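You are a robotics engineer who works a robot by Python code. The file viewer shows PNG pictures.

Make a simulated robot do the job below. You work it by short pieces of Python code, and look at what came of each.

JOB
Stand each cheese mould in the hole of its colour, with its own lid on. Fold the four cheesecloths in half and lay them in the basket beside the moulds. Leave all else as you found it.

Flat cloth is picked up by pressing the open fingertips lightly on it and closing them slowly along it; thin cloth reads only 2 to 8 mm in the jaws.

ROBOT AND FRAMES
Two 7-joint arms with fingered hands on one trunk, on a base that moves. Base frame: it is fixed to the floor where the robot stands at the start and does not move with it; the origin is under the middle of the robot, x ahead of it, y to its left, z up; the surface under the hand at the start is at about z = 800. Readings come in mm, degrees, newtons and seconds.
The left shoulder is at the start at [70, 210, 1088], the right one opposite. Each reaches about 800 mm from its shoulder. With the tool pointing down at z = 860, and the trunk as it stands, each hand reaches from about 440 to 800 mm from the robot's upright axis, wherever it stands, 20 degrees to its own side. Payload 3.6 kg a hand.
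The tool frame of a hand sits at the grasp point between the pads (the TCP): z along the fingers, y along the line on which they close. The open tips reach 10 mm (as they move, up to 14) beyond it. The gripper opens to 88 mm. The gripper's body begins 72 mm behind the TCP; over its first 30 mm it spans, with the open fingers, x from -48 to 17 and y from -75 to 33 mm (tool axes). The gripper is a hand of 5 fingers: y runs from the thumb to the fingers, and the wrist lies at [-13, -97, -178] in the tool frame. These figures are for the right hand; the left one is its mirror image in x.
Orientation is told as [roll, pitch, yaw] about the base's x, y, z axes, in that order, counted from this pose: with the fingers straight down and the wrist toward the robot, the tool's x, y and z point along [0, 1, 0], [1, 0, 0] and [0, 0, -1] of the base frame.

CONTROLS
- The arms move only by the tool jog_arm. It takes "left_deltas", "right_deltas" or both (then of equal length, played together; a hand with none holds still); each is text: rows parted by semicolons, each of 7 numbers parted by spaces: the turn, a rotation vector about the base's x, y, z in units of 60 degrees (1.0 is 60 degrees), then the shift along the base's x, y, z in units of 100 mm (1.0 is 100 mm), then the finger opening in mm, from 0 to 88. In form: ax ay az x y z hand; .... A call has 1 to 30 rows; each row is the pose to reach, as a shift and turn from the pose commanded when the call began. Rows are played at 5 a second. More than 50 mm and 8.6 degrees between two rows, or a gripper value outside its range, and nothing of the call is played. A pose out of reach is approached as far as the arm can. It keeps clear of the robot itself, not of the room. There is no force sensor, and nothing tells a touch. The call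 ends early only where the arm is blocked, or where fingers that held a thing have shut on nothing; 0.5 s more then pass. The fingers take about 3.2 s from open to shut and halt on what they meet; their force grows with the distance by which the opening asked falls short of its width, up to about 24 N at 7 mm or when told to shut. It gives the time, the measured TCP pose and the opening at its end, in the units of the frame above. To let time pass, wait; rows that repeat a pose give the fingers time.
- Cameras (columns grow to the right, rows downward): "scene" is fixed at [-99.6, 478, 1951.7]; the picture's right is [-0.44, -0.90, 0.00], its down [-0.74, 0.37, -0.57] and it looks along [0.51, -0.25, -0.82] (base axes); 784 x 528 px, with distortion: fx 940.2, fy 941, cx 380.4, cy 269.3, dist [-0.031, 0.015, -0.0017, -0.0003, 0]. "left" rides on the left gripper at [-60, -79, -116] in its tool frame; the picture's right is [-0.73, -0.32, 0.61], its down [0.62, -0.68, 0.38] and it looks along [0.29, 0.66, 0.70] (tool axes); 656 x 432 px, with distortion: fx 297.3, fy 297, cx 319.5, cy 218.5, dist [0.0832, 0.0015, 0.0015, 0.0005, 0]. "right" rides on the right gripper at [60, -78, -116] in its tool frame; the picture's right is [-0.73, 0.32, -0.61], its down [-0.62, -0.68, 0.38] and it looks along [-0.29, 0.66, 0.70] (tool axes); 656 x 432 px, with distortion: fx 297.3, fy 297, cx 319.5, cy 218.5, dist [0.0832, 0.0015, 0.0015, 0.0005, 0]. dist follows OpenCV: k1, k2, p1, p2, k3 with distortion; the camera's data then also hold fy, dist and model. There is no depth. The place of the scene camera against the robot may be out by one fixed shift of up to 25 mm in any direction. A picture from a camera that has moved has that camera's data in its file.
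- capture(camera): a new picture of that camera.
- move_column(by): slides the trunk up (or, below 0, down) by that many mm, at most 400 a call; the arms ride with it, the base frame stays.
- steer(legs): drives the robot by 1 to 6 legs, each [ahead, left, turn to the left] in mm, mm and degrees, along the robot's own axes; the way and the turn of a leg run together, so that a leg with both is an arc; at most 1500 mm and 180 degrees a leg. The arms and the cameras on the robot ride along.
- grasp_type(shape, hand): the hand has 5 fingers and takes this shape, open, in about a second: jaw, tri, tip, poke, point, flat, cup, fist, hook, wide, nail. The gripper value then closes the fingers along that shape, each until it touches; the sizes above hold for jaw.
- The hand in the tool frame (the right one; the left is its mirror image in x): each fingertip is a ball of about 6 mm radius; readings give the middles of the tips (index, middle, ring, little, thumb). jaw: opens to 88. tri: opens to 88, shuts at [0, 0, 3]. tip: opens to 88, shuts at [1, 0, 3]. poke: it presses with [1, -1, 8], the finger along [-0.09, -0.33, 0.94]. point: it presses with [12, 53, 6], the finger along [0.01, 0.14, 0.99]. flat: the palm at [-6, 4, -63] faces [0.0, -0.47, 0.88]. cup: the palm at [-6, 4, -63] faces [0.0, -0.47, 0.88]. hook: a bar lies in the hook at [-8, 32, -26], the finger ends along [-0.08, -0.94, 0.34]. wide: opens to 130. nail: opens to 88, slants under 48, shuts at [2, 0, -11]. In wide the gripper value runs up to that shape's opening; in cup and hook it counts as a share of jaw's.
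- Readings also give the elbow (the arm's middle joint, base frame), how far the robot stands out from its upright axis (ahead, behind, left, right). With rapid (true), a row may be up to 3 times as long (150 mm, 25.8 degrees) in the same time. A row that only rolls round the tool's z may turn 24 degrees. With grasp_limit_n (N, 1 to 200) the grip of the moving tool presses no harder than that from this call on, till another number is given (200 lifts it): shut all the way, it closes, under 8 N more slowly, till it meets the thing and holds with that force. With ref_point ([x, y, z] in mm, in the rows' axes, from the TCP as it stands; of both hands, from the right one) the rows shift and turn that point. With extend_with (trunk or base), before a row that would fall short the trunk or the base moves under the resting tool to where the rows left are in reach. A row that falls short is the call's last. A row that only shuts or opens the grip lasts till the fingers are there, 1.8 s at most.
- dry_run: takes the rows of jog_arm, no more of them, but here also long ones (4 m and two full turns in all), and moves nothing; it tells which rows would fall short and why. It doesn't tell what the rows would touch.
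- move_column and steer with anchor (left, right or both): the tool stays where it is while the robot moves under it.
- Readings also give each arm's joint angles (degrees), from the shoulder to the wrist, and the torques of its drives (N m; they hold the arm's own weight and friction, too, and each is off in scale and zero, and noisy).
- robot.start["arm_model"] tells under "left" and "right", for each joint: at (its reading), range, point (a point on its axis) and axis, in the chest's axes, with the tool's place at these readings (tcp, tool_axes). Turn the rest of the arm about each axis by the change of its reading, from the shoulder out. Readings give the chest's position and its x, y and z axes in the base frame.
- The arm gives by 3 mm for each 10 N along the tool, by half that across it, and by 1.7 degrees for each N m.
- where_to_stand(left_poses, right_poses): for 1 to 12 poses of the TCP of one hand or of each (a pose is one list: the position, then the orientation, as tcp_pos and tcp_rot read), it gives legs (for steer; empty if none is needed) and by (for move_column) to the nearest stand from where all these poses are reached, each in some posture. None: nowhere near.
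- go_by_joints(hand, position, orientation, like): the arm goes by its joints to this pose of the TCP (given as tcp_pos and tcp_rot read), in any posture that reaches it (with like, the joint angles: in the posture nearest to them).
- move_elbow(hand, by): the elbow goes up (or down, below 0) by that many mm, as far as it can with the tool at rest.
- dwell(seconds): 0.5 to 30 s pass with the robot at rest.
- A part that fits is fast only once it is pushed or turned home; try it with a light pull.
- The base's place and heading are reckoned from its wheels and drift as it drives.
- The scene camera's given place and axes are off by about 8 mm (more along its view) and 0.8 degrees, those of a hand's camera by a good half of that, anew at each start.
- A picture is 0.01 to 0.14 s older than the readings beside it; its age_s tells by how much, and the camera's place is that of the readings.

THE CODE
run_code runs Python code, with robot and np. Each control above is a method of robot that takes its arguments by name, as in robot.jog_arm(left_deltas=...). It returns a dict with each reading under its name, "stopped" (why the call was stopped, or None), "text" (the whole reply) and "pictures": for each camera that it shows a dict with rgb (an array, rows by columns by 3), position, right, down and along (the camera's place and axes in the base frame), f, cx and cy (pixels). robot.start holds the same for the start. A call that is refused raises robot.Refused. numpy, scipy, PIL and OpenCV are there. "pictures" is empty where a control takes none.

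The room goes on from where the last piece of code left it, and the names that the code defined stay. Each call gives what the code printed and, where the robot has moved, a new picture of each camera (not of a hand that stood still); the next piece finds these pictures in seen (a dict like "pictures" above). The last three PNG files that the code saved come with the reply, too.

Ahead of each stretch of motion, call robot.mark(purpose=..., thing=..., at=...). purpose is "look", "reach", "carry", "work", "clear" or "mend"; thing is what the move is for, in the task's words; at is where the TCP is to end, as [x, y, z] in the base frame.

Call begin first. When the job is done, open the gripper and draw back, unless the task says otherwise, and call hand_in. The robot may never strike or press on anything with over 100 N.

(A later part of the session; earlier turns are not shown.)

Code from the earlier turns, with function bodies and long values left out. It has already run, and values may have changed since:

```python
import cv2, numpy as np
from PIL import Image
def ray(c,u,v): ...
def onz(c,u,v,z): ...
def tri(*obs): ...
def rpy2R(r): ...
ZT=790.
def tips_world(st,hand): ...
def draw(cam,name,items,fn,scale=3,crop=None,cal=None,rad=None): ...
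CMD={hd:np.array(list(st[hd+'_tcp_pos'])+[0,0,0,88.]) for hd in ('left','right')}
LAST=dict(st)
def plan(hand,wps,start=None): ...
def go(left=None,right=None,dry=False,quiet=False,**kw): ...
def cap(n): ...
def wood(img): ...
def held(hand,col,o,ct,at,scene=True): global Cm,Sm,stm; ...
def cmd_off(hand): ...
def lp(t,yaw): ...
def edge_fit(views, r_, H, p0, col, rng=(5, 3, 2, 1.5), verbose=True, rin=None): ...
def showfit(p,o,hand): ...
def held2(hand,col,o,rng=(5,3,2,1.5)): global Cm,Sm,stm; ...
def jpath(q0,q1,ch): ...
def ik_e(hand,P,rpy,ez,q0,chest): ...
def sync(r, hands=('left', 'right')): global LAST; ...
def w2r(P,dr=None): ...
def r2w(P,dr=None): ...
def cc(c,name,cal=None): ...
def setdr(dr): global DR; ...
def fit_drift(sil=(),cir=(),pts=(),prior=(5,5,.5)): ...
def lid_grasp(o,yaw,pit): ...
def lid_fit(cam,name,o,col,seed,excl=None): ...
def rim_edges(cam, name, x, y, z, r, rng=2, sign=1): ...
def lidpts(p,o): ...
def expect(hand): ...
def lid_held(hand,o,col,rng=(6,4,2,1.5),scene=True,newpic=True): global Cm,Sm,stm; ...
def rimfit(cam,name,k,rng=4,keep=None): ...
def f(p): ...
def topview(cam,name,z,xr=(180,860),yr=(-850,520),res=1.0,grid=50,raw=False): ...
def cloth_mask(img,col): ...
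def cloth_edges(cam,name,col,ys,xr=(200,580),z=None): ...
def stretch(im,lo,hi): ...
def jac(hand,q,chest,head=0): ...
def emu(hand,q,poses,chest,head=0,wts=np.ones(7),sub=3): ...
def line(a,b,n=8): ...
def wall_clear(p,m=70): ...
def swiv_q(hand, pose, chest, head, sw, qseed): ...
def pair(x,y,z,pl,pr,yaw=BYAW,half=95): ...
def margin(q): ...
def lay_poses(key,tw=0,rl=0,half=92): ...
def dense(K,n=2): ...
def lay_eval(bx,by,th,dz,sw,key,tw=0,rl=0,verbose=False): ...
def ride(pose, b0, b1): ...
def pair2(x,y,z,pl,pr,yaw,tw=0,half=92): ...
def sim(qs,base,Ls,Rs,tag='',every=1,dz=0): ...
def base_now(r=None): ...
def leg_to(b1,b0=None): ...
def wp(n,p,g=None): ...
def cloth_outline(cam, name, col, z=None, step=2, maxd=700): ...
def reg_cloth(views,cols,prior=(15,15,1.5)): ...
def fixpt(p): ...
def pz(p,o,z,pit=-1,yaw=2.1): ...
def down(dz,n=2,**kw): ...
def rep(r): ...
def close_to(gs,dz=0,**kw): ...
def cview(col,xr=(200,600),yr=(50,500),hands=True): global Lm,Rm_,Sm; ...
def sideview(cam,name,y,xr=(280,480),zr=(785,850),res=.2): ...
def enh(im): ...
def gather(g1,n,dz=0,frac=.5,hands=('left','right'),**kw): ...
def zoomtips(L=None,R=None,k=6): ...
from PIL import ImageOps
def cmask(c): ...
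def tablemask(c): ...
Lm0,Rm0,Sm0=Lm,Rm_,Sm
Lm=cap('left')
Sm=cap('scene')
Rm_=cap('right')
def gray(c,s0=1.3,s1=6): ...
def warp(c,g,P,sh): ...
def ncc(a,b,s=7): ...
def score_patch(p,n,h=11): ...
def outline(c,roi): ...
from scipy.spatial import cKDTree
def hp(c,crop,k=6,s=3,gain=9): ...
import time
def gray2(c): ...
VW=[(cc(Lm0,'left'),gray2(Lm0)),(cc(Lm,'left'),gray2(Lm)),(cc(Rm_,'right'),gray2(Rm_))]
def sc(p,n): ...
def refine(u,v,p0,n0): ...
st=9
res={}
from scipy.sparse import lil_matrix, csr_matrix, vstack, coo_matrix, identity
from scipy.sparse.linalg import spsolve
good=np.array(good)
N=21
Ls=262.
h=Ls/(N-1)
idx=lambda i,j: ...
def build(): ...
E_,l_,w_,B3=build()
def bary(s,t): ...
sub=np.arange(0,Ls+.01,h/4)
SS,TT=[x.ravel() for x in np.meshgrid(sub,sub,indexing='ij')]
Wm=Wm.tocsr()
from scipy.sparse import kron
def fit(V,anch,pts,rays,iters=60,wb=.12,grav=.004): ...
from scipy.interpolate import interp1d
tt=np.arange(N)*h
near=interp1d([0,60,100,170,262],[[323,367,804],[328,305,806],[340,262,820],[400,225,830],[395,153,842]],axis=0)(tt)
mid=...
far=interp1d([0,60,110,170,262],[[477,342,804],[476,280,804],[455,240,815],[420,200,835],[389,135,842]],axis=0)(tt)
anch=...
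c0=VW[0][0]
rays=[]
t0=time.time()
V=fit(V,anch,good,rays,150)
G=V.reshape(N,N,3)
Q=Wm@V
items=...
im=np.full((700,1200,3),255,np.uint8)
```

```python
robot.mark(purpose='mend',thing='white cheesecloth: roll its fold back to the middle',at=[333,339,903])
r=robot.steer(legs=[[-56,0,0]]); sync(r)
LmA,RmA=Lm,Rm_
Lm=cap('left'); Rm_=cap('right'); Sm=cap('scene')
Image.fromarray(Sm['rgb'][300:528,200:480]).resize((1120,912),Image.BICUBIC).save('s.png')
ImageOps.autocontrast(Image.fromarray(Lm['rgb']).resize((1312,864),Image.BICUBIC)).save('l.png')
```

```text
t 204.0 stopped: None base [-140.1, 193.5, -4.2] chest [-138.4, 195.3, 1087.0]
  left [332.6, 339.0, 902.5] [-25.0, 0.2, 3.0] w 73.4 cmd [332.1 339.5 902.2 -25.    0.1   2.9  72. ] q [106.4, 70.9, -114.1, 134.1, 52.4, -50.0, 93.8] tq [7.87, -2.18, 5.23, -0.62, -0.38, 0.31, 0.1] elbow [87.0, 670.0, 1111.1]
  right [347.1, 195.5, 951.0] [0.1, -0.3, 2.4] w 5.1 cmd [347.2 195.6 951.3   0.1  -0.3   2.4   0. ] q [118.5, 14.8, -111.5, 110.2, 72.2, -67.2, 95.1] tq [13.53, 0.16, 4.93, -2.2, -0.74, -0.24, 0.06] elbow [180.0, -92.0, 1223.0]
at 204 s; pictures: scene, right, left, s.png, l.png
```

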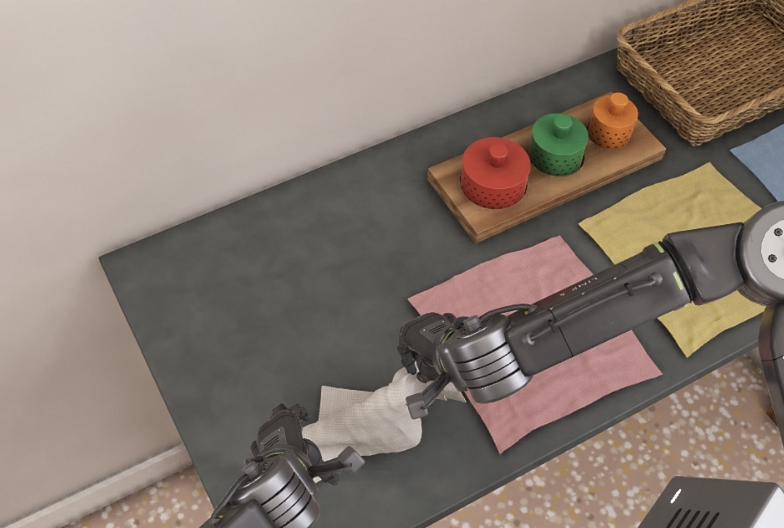

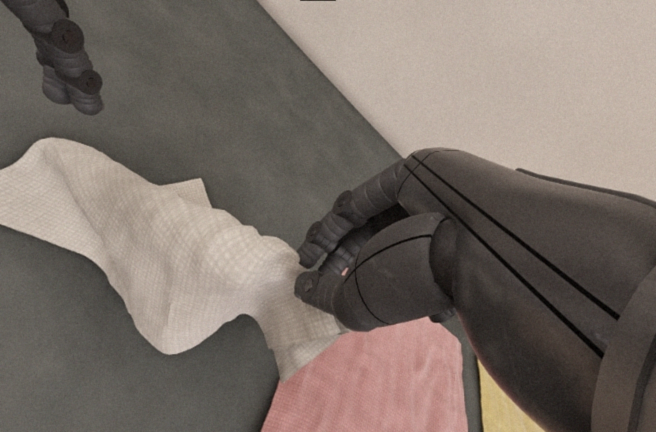

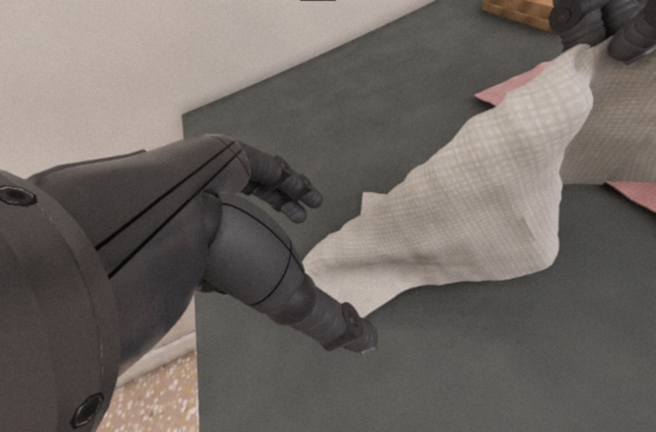

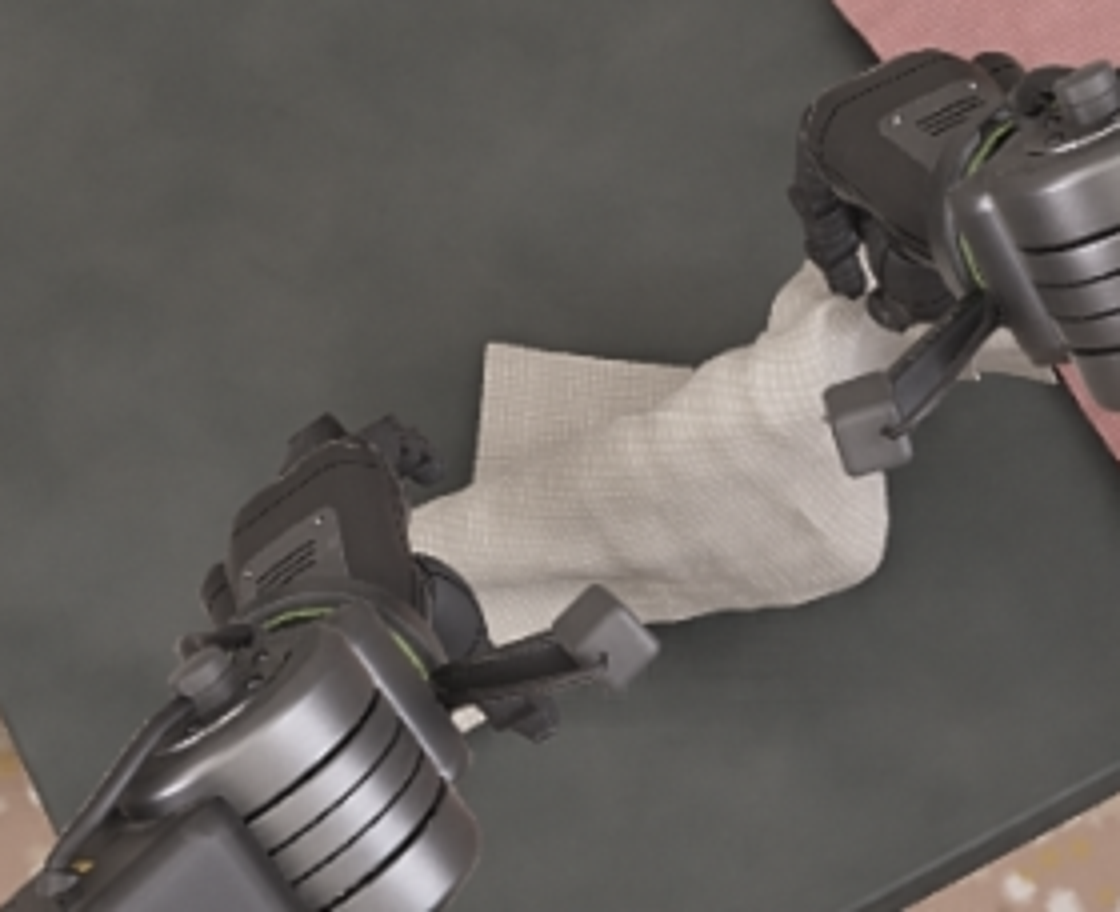

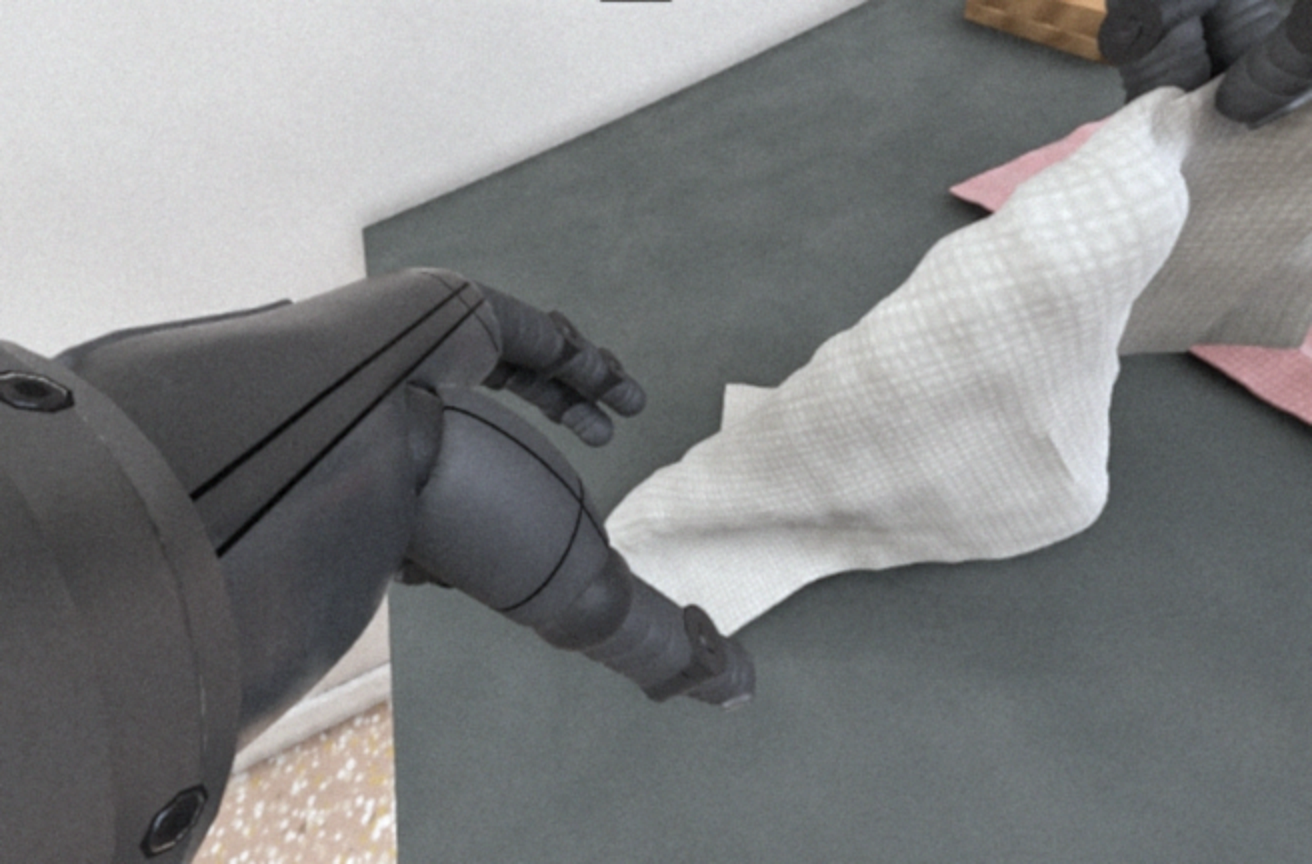

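```python
cl,cr,cs=cc(Lm,'left'),cc(Rm_,'right'),cc(Sm,'scene')
print('far-left',tri((cl,362.5,191.5),(cr,201,178),(cs,321.4,385.6)))
print('near edge',[onz(cl,u/2,v/2,804.5).round(0) for u,v in((730,635),(770,610),(815,580),(870,568))], [onz(cr,u,v,804.5).round(0) for u,v in((0,224),(40,238),(80,253),(0,170),(20,158))])
print('left edge',[onz(cl,u/2,v/2,804.5).round(0) for u,v in((680,603),(650,585),(628,568))],[onz(cs,200+u/4,300+v/4,804.5).round(0) for u,v in((455,732),(485,715),(453,712),(472,484),(480,420),(600,355),(690,367))])
ImageOps.autocontrast(Image.fromarray(Rm_['rgb'][110:400,0:360]).resize((1440,1160),Image.BICUBIC)).save('r.png')
ImageOps.autocontrast(Image.fromarray(Lm['rgb'][100:340,280:580]).resize((1500,1200),Image.BICUBIC)).save('l.png')
```

```text
far-left (array([451.4, 282.5, 806. ]), [0.0, 0.3, 0.3])
near edge [array([331., 330., 804.]), array([334., 312., 804.]), array([338., 291., 804.]), array([335., 271., 804.])] [array([330., 339., 804.]), array([335., 320., 804.]), array([339., 298., 804.]), array([357., 366., 804.]), array([371., 368., 804.])]
left edge [array([350., 344., 804.]), array([363., 353., 804.]), array([374., 360., 804.])] [array([330., 348., 804.]), array([331., 337., 804.]), array([337., 346., 804.]), array([406., 308., 804.]), array([426., 296., 804.]), array([431., 250., 804.]), array([413., 225., 804.])]
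at 204 s; pictures: r.png, l.png
```

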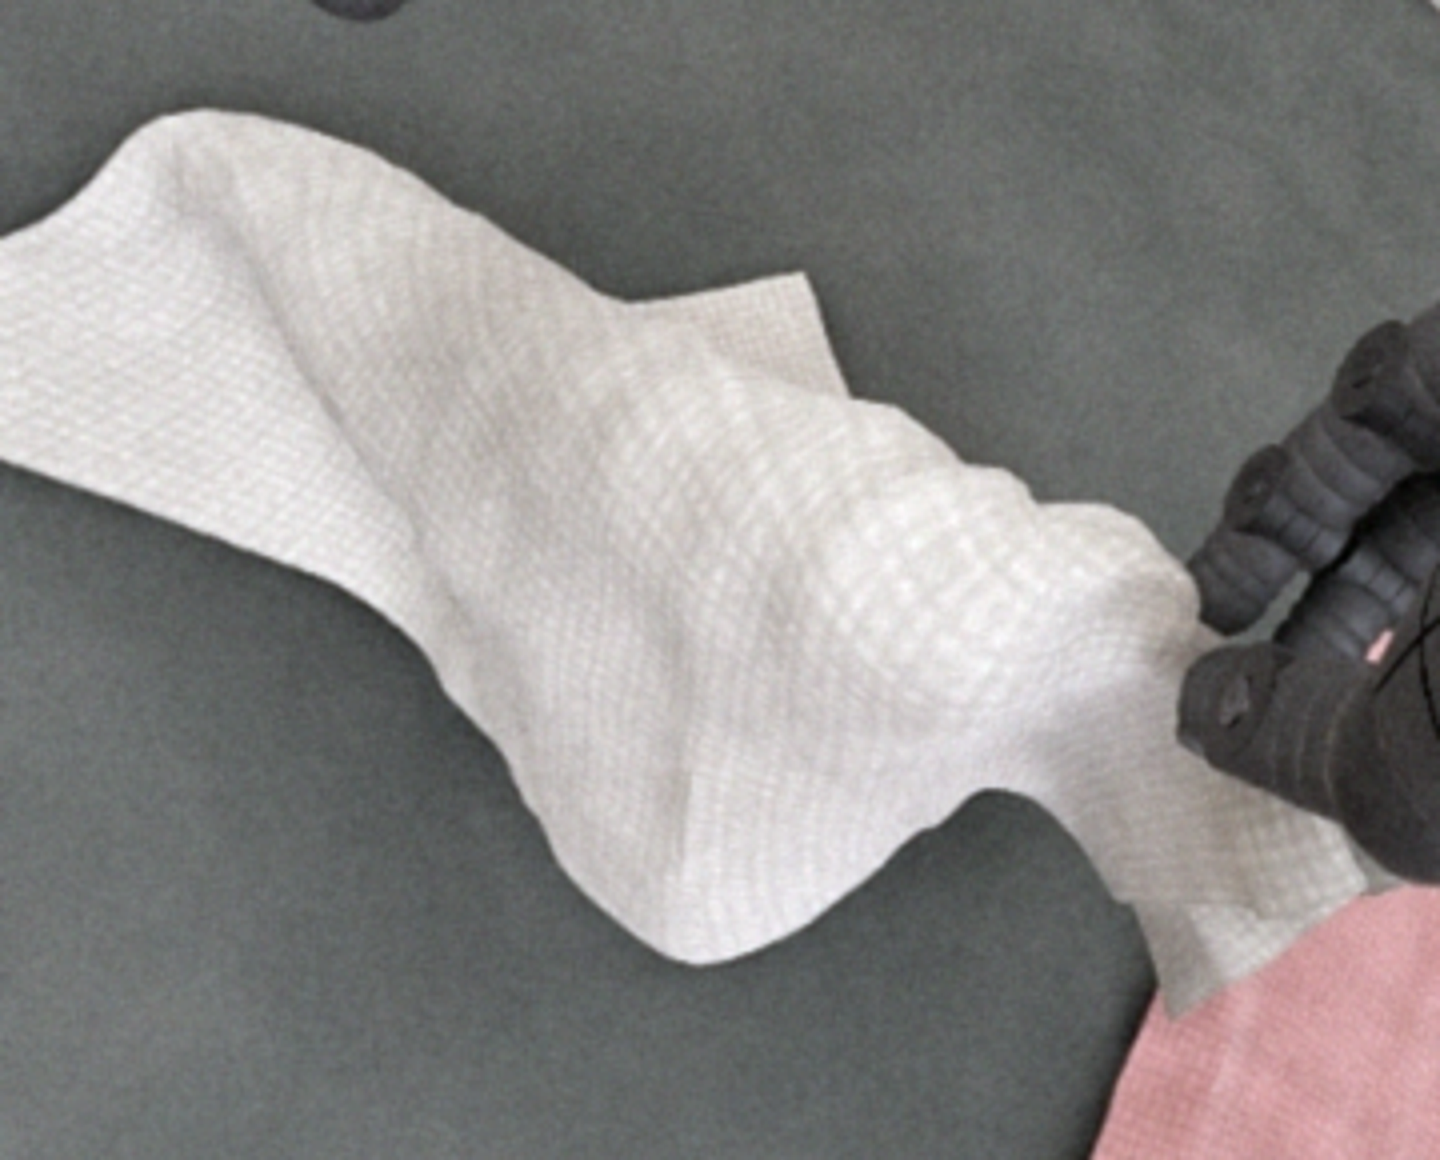

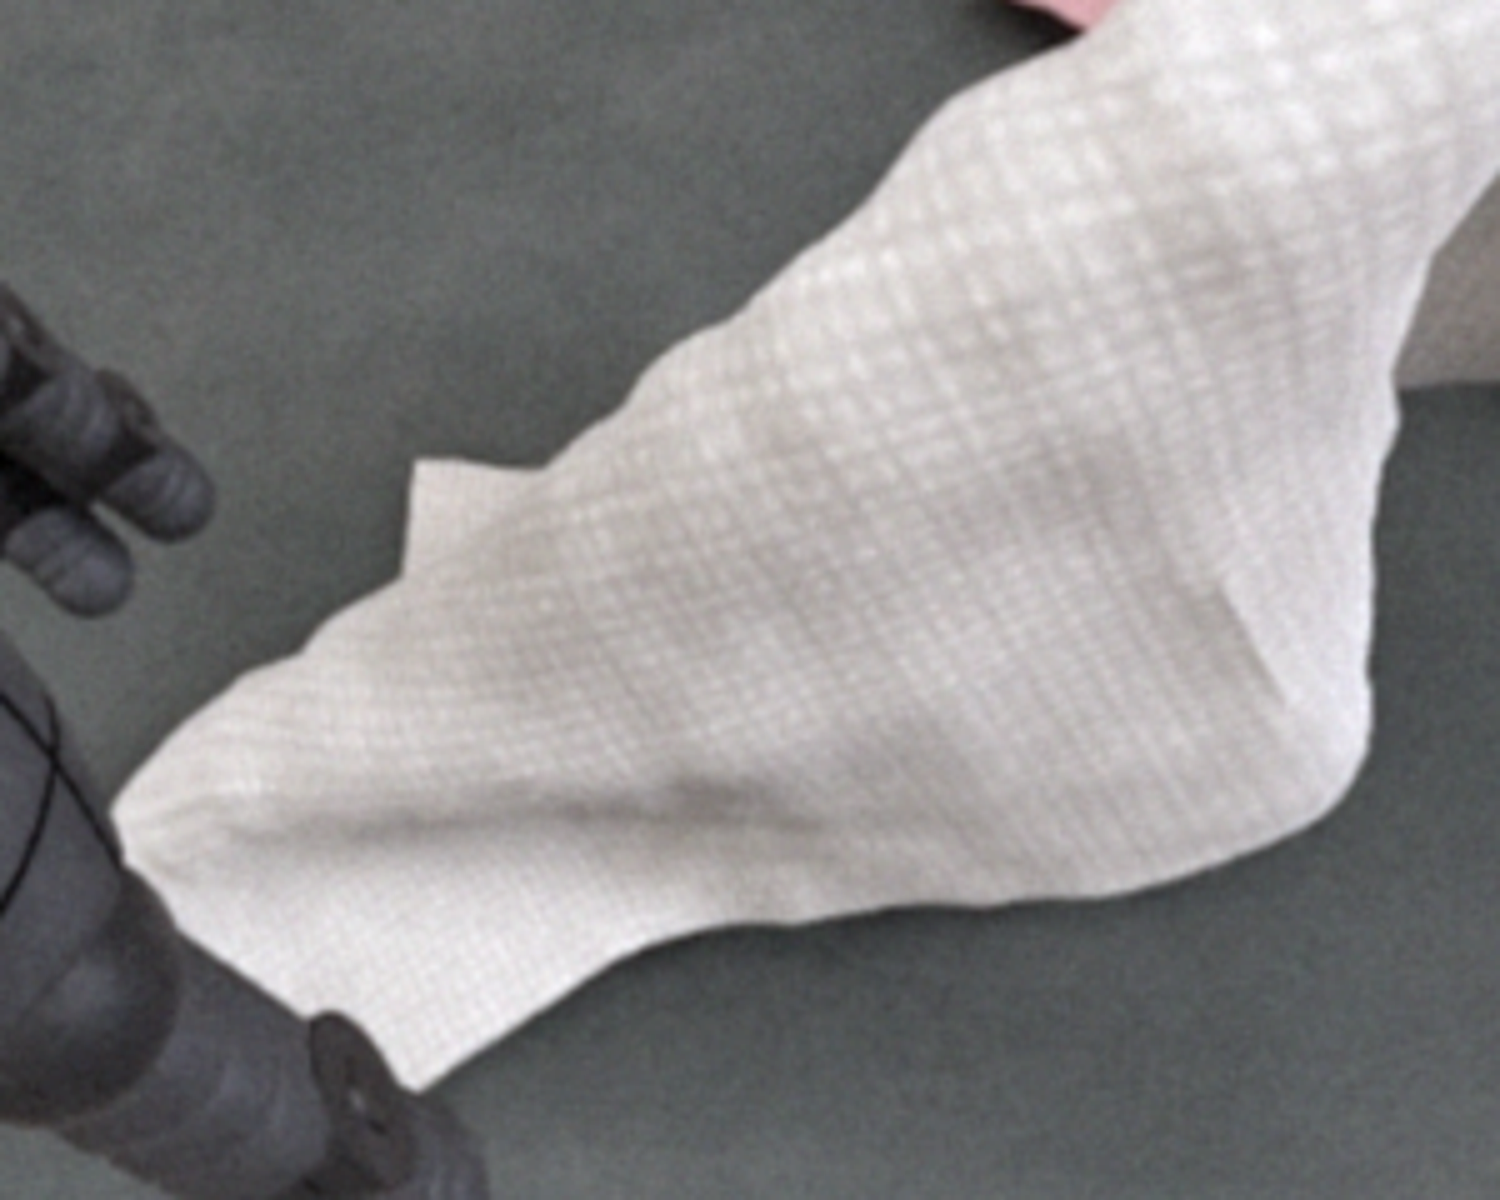

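```python
def tool_pt(pose,p): return np.array(pose[:3],float)+rpy2R(pose[3:6])@np.array(p,float)
def pose_for(P,rpy,p): return np.r_[np.array(P,float)-rpy2R(rpy)@np.array(p,float),rpy]
print(LAST['left_fingertips'])
TH=[-0.5,-37,2]
A=pose_for([436,279,807.8],[-18,5,-28],TH); B=pose_for([537,360,807.8],[-8,5,0],TH)
for P in (A,B): print(P.round(1),'cam',tool_pt(P,[-60,-79,-116]).round(0),'index',tool_pt(P,[-7,36,3]).round(0),'middle',tool_pt(P,[8,36,3]).round(0),'thumbbase',tool_pt(P,[0,-75,-80]).round(0),'wrist',tool_pt(P,[13,-97,-178]).round(0))
Y=plan('left',[(6,[452,285,885],[-21,3,-18],62),(6,A[:3]+[0,0,3],A[3:],60),(12,B[:3],B[3:],60)])
o=emu('left',np.array(LAST['left_joint angles']),Y[:,:6],(LAST['chest position']),base_now()[2]); print([(a[0].round(0),round(a[3],1)) for a in o[3::4]])
print(np.array([tool_pt(y,[-.5,-6.8-y[6]/2,2]) for y in Y[:12]]).round(0))
go(left=Y,dry=True)
im=topview(Sm,'scene',ZT+2,(280,520),(150,420),.3,grid=20); P=np.array([436,279]); cv2.circle(im,(int((420-P[1])/.3),int((520-P[0])/.3)),20,(255,0,0),1); Image.fromarray(im).save('s.png')
```

```text
[[-8.5, 41.4, 3.0], [6.9, 42.2, 4.6], [20.9, -6.0, -46.3], [31.4, -6.6, -51.8], [0.4, -42.6, 3.6]]
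[469.2 262.6 806.3 -18.    5.  -28. ] cam [400. 276. 942.] index [497. 239. 802.] middle [504. 252. 798.] thumbbase [421. 316. 889.] wrist [428. 361. 979.]
[574.  360.8 806.5  -8.    5.    0. ] cam [506. 318. 936.] index [610. 353. 801.] middle [610. 368. 799.] thumbbase [506. 372. 892.] wrist [493. 398. 989.]
[(array([ 105.,   54., -115.,  109.,   76.,  -37.,   64.]), np.float64(0.0)), (array([  98.,   42., -112.,   89.,   96.,  -36.,   34.]), np.float64(0.1)), (array([  91.,   37., -110.,   80.,  100.,  -35.,   22.]), np.float64(0.1)), (array([  92.,   35., -113.,   74.,   97.,  -35.,   27.]), np.float64(0.0)), (array([  93.,   32., -116.,   64.,   93.,  -37.,   37.]), np.float64(0.1)), (array([  92.,   29., -117.,   56.,   93.,  -39.,   39.]), np.float64(0.0))]
[[298. 334. 900.]
 [319. 328. 899.]
 [348. 319. 896.]
 [378. 310. 893.]
 [402. 301. 890.]
 [416. 296. 885.]
 [421. 292. 877.]
 [424. 288. 862.]
 [427. 284. 845.]
 [430. 281. 829.]
 [433. 280. 816.]
 [436. 279. 811.]]
every row is in reach
left fingertips at the last pose, as now bent (base frame): [[615.0, 352.0, 802.0], [615.0, 367.0, 799.0], [571.0, 387.0, 851.0], [571.0, 398.0, 855.0], [530.0, 360.0, 808.0]]
at 206 s; pictures: scene, s.png
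```

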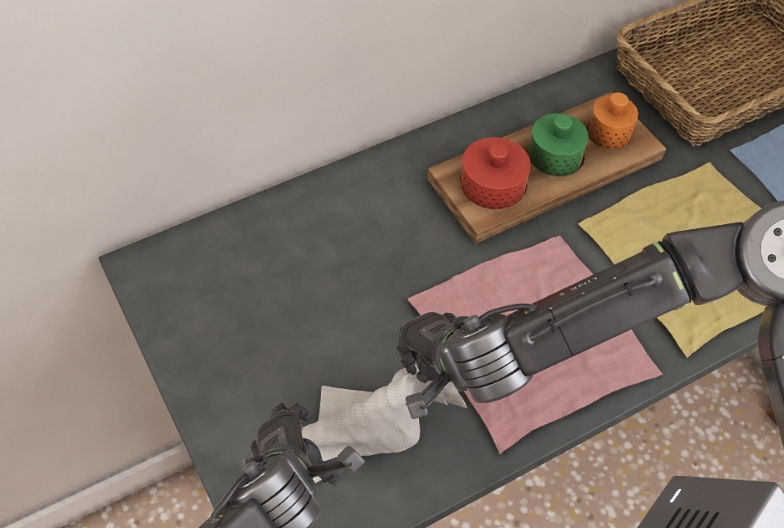

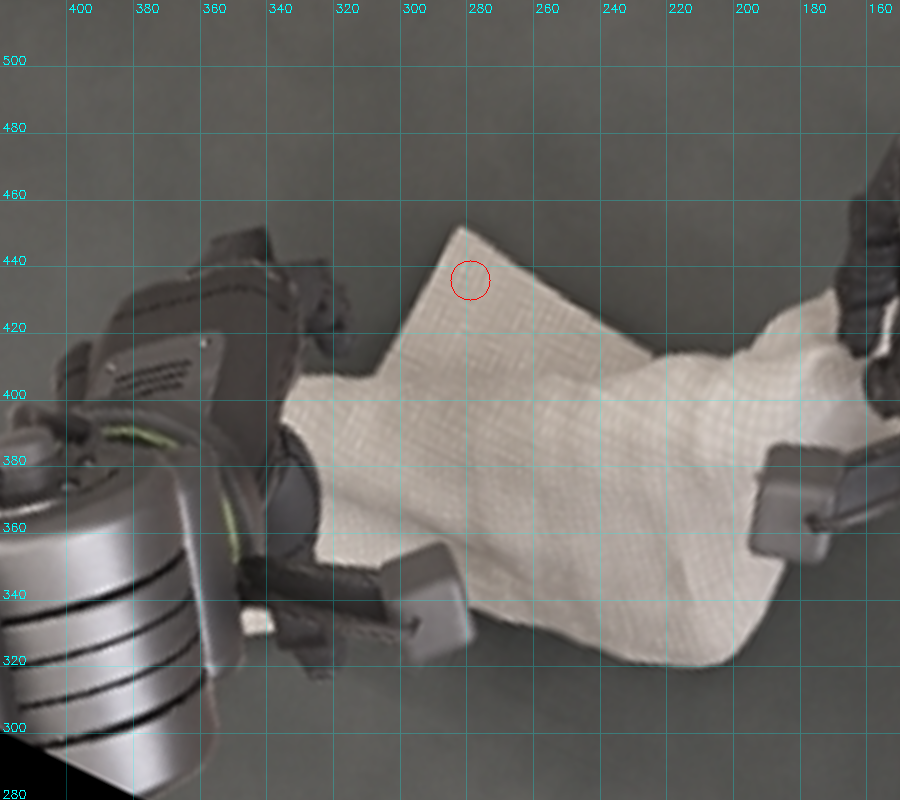

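```python
A=pose_for([436,279,806.3],[-15,-9,-28],TH); B=pose_for([537,360,806.3],[-8,-9,0],TH)
for P in (A,B): print(P.round(1),'cam',tool_pt(P,[-60,-79,-116]).round(0),'index',tool_pt(P,[-7,36,3]).round(0),'middle',tool_pt(P,[8,36,3]).round(0),'thumbbase',tool_pt(P,[0,-75,-80]).round(0),'wrist',tool_pt(P,[13,-97,-178]).round(0))
A2=pose_for([436,279,806.3],[-22,-7,-30],TH); P=A2;print(P.round(1),'cam',tool_pt(P,[-60,-79,-116]).round(0),'index',tool_pt(P,[-7,36,3]).round(0),'middle',tool_pt(P,[8,36,3]).round(0),'thumbbase',tool_pt(P,[0,-75,-80]).round(0),'wrist',tool_pt(P,[13,-97,-178]).round(0))
Lm=cap('left'); Rm_=cap('right'); Sm=cap('scene'); cl,cr,cs=cc(Lm,'left'),cc(Rm_,'right'),cc(Sm,'scene')
draw(Rm_,'right',[([[451.4,282.5,806]],(255,0,0))],'r.png',2)
draw(Lm,'left',[([[451.4,282.5,806]],(255,0,0))],'l.png',2)
```

```text
[468.5 262.9 813.9 -15.   -9.  -28. ] cam [369. 284. 928.] index [496. 239. 818.] middle [504. 252. 815.] thumbbase [402. 322. 878.] wrist [388. 372. 965.]
[573.2 360.8 814.   -8.   -9.    0. ] cam [476. 318. 923.] index [609. 353. 818.] middle [609. 368. 816.] thumbbase [487. 372. 880.] wrist [450. 398. 971.]
[468.2 261.8 812.5 -22.   -7.  -30. ] cam [381. 298. 932.] index [495. 237. 817.] middle [503. 249. 811.] thumbbase [411. 329. 877.] wrist [407. 388. 960.]
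at 206 s; pictures: r.png, l.png
```

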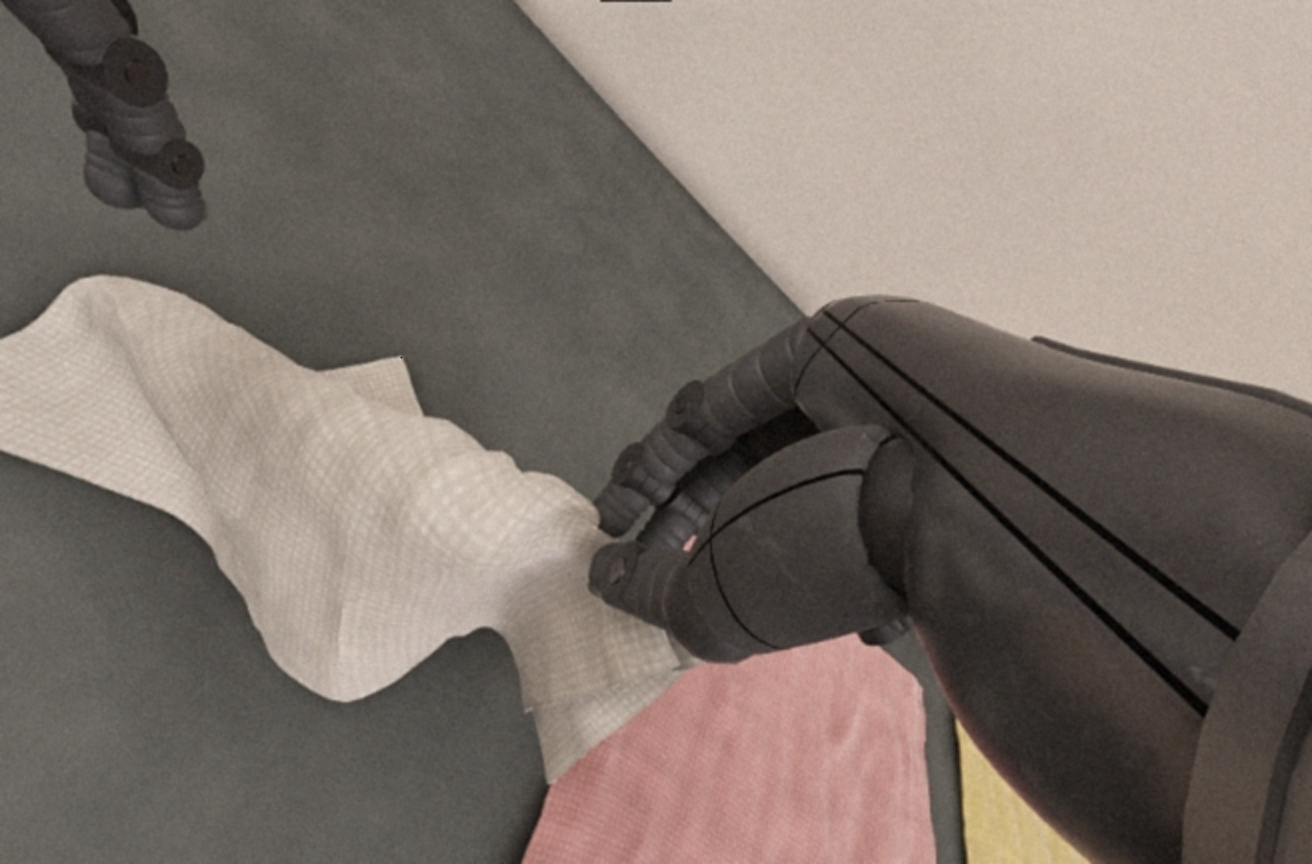

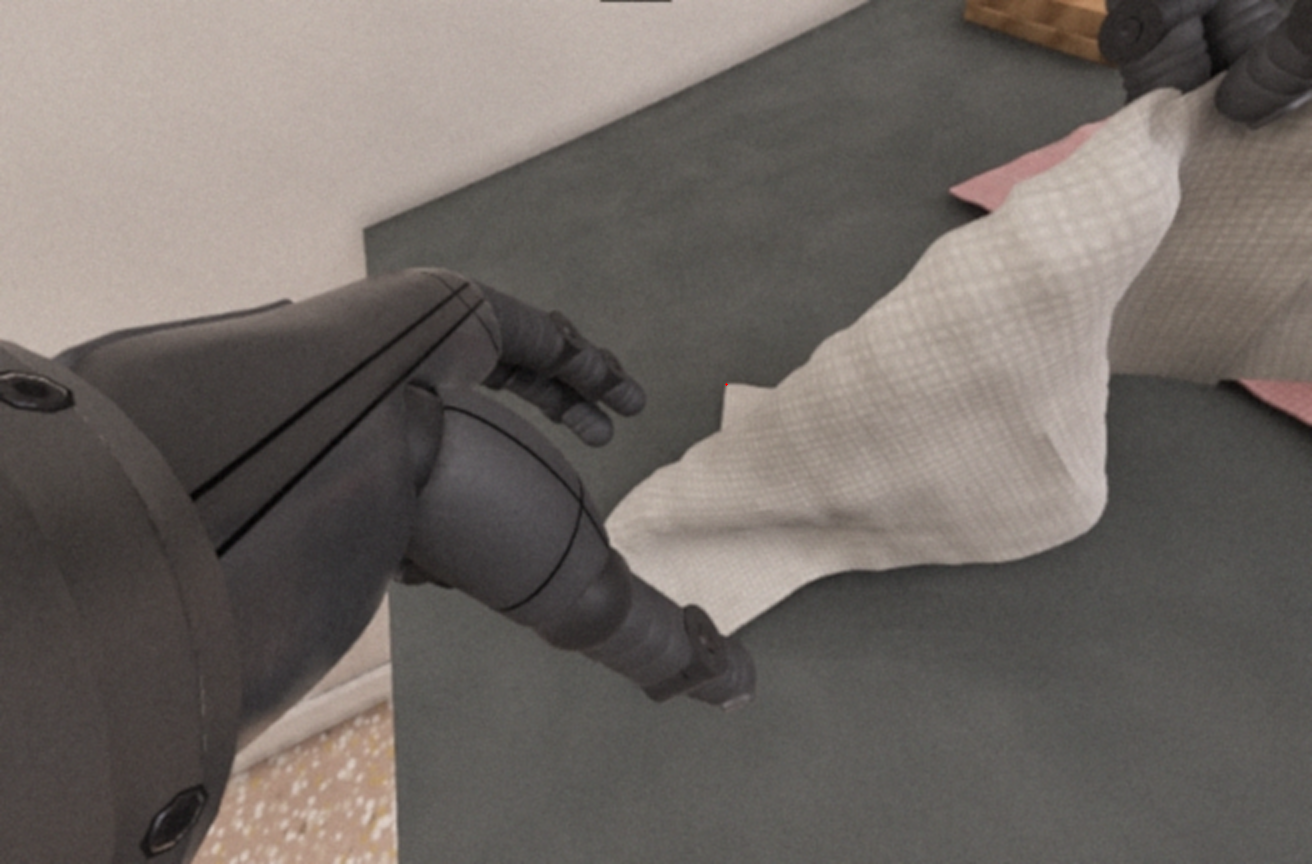

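```python
A=pose_for([436,279,806.5],[-20,-8,-30],TH)
Y=plan('left',[(7,[458,280,885],[-22,-5,-22],62),(7,A[:3],A[3:],60)])
print(np.array([np.r_[tool_pt(y,[-.5,-6.8-y[6]/2,2]),tool_pt(y,[-60,-79,-116])] for y in Y]).round(0))
robot.mark(purpose='mend',thing='white cheesecloth: pull its far-left corner out straight',at=[573,361,814])
r=go(left=Y); print(cmd_off('left'),tips_world(r,'left')[[0,1,4]].round(1),r['left_fingertips'])
Lm=cap('left'); ImageOps.autocontrast(Image.fromarray(Lm['rgb']).resize((1312,864),Image.BICUBIC)).save('l.png')
```

```text
[[ 296.  334.  900.  260.  329. 1032.]
 [ 314.  329.  898.  275.  325. 1030.]
 [ 339.  322.  896.  297.  320. 1027.]
 [ 366.  313.  892.  321.  314. 1022.]
 [ 392.  305.  888.  344.  309. 1018.]
 [ 413.  298.  884.  362.  305. 1013.]
 [ 423.  293.  880.  370.  302. 1008.]
 [ 426.  290.  873.  372.  301. 1000.]
 [ 429.  287.  861.  373.  299.  987.]
 [ 431.  284.  847.  374.  298.  973.]
 [ 433.  282.  832.  375.  297.  957.]
 [ 435.  280.  819.  376.  296.  944.]
 [ 436.  279.  810.  376.  296.  934.]
 [ 436.  279.  807.  376.  295.  931.]]
t 209.0 stopped: None base [-140.1, 193.5, -4.2] chest [-139.1, 195.0, 1086.3]
  left [467.9, 261.3, 815.5] [-19.9, -7.9, -29.8] w 61.9 cmd [468.1 261.8 813.3 -20.   -8.  -30.   60. ] q [90.2, 42.3, -112.6, 87.7, 95.0, -18.9, 21.7] tq [10.78, -1.44, 4.4, -1.11, 0.07, 0.21, -0.05] elbow [201.0, 567.0, 1076.0]
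[ 0.2   0.5  -2.16 -0.1  -0.1  -0.2 ] [[495.5 236.8 820. ]
 [502.1 247.9 815. ]
 [436.3 278.5 807.1]] [[-6.9, 36.4, 3.0], [6.9, 35.9, 3.3], [20.9, -6.0, -46.3], [31.4, -6.6, -51.8], [0.4, -36.8, 3.4]]
at 209 s; pictures: scene, left, l.png
```

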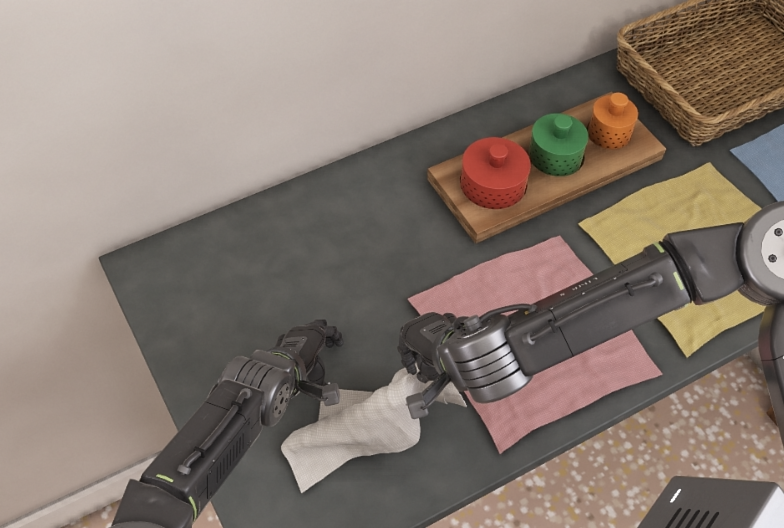

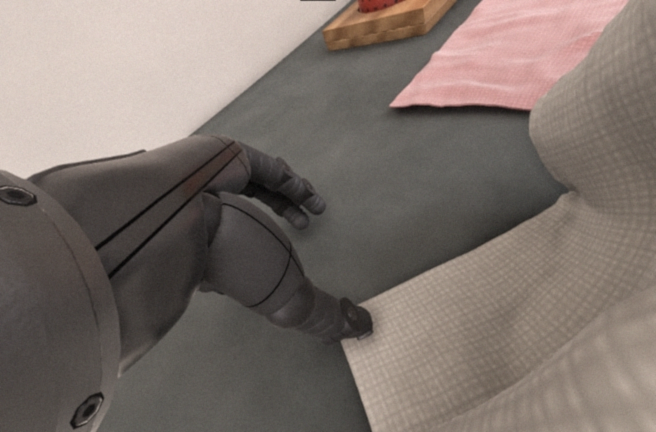

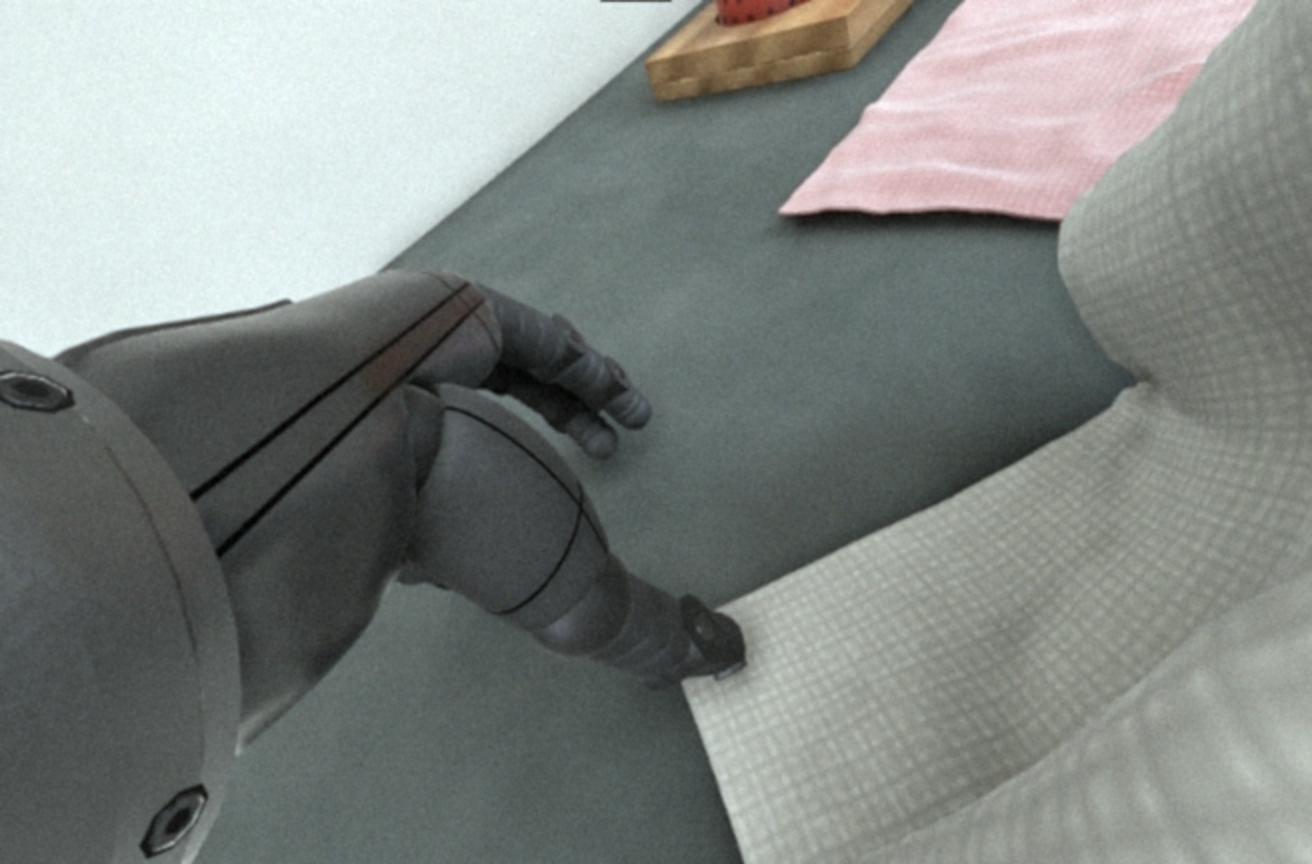

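```python
TH=[0.4,-36.8,3.4]
def thumb_path(P1,rpy1,n,g=None):
    s=CMD['left']; P0=tool_pt(s,TH); t=np.arange(1,n+1)/n; t=t*t*(3-2*t)
    return np.array([np.r_[pose_for(P0+(np.array(P1)-P0)*k,s[3:6]+(np.array(rpy1)-s[3:6])*k,TH),s[6]] for k in t])
print(tool_pt(CMD['left'],TH))
Y=thumb_path([522,350,805.3],[-10,-8,-5],12)
r=go(left=Y,right=[(12,[425,200,930],None,None)]); print(cmd_off('left'),tips_world(r,'left')[[0,1,4]].round(1))
Lm=cap('left'); Rm_=cap('right'); Sm=cap('scene')
Image.fromarray(Sm['rgb'][280:528,180:480]).resize((1200,992),Image.BICUBIC).save('s.png')
```

```text
[436.55 279.11 804.92]
t 212.0 stopped: None base [-140.1, 193.5, -4.2] chest [-138.7, 194.9, 1086.7]
  left [557.6, 346.2, 815.2] [-10.2, -8.0, -4.9] w 58.5 cmd [557.8 347.1 813.8 -10.   -8.   -5.   60. ] q [92.0, 38.3, -115.2, 75.6, 61.4, -28.6, 63.8] tq [13.04, -0.76, 4.34, -2.38, -0.18, 0.22, -0.06] elbow [212.0, 549.0, 1084.0]
  right [423.9, 200.1, 930.3] [0.1, -0.4, 2.4] w 5.1 cmd [425.  200.  930.    0.1  -0.3   2.4   0. ] q [112.1, 10.1, -113.5, 91.7, 72.6, -61.1, 83.4] tq [13.86, 0.5, 4.96, -1.88, -0.7, -0.08, 0.03] elbow [198.0, -69.0, 1191.0]
[ 0.25  0.86 -1.39  0.2   0.   -0.1 ] [[593.1 335.8 818.6]
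 [594.2 349.3 815.8]
 [522.8 350.1 807.9]]
at 212 s; pictures: scene, right, left, s.png
```

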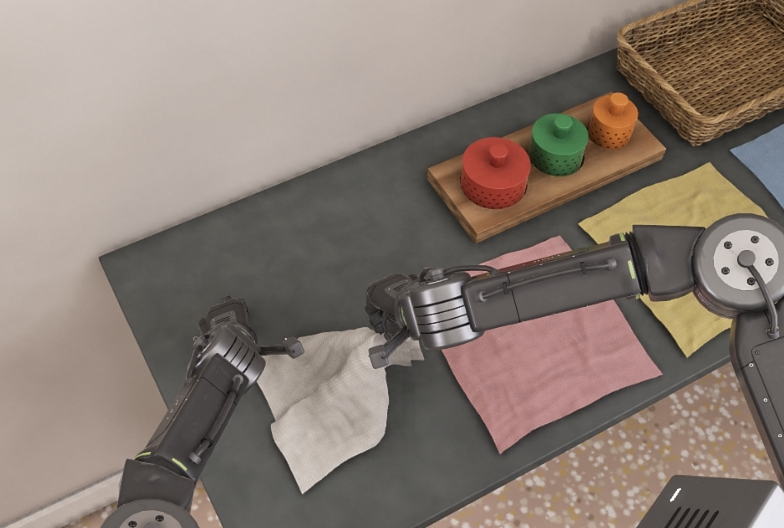

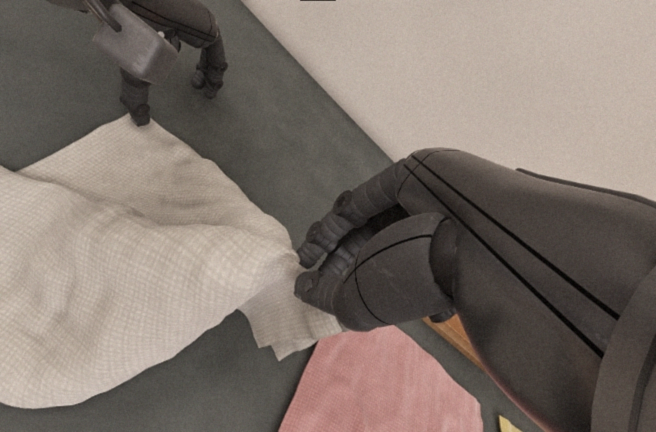

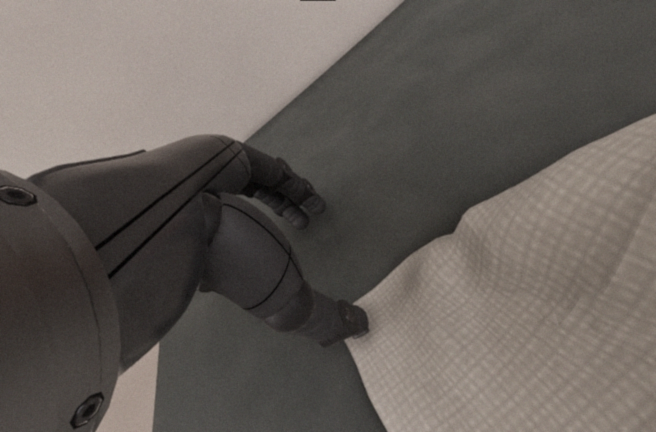

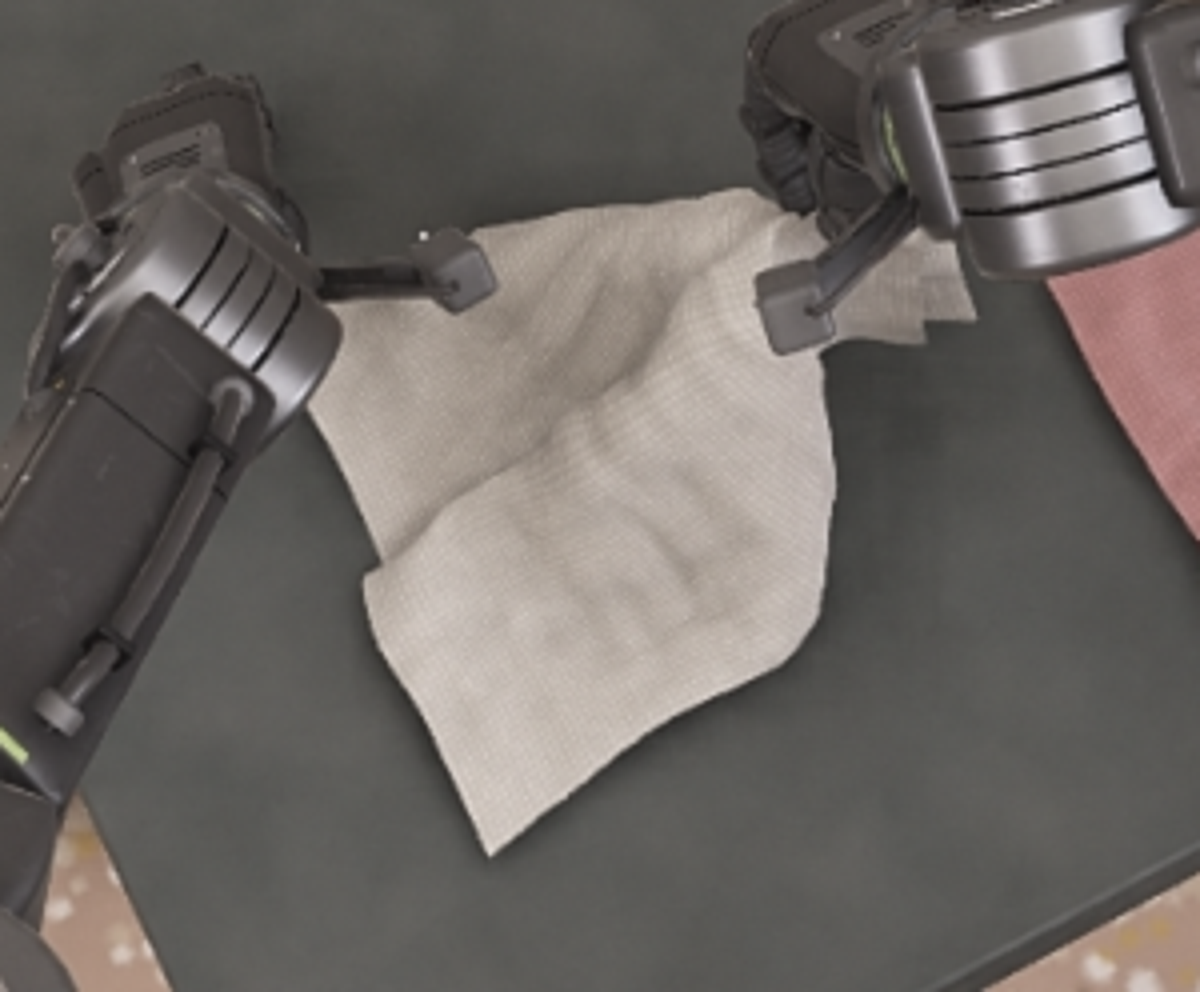

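```python
Y=thumb_path([558,353,805.3],[-6,-8,0],6)
r=go(left=Y,right=[(6,[443,202,917],None,None)]); print(cmd_off('left'),tips_world(r,'left')[[0,1,4]].round(1))
Lm=cap('left'); Rm_=cap('right'); Sm=cap('scene')
Image.fromarray(Sm['rgb'][280:528,180:480]).resize((1200,992),Image.BICUBIC).save('s.png')
Image.fromarray(topview(Sm,'scene',ZT+2,(290,610),(100,420),.33,grid=20)).save('t.png')
```

```text
t 214.0 stopped: None base [-140.2, 193.5, -4.2] chest [-138.7, 194.8, 1086.0]
  left [593.6, 352.0, 815.3] [-6.0, -7.9, 0.0] w 60.5 cmd [594.  353.  813.8  -6.   -8.    0.   60. ] q [91.9, 30.5, -117.0, 63.7, 65.0, -31.6, 62.8] tq [13.51, -0.92, 3.88, -2.73, -0.37, 0.41, 0.06] elbow [230.0, 512.0, 1082.0]
  right [442.2, 201.6, 917.5] [0.1, -0.4, 2.4] w 5.1 cmd [443.  202.  917.    0.1  -0.3   2.4   0. ] q [109.5, 8.6, -113.8, 86.6, 72.2, -59.6, 80.8] tq [15.42, 1.19, 4.7, -1.5, -0.71, -0.11, 0.04] elbow [204.0, -61.0, 1178.0]
[ 0.37  0.96 -1.49  0.   -0.1   0.  ] [[630.  344.8 818.1]
 [629.7 358.5 816.3]
 [556.5 351.8 808. ]]
at 214 s; pictures: scene, right, left, s.png, t.png
```

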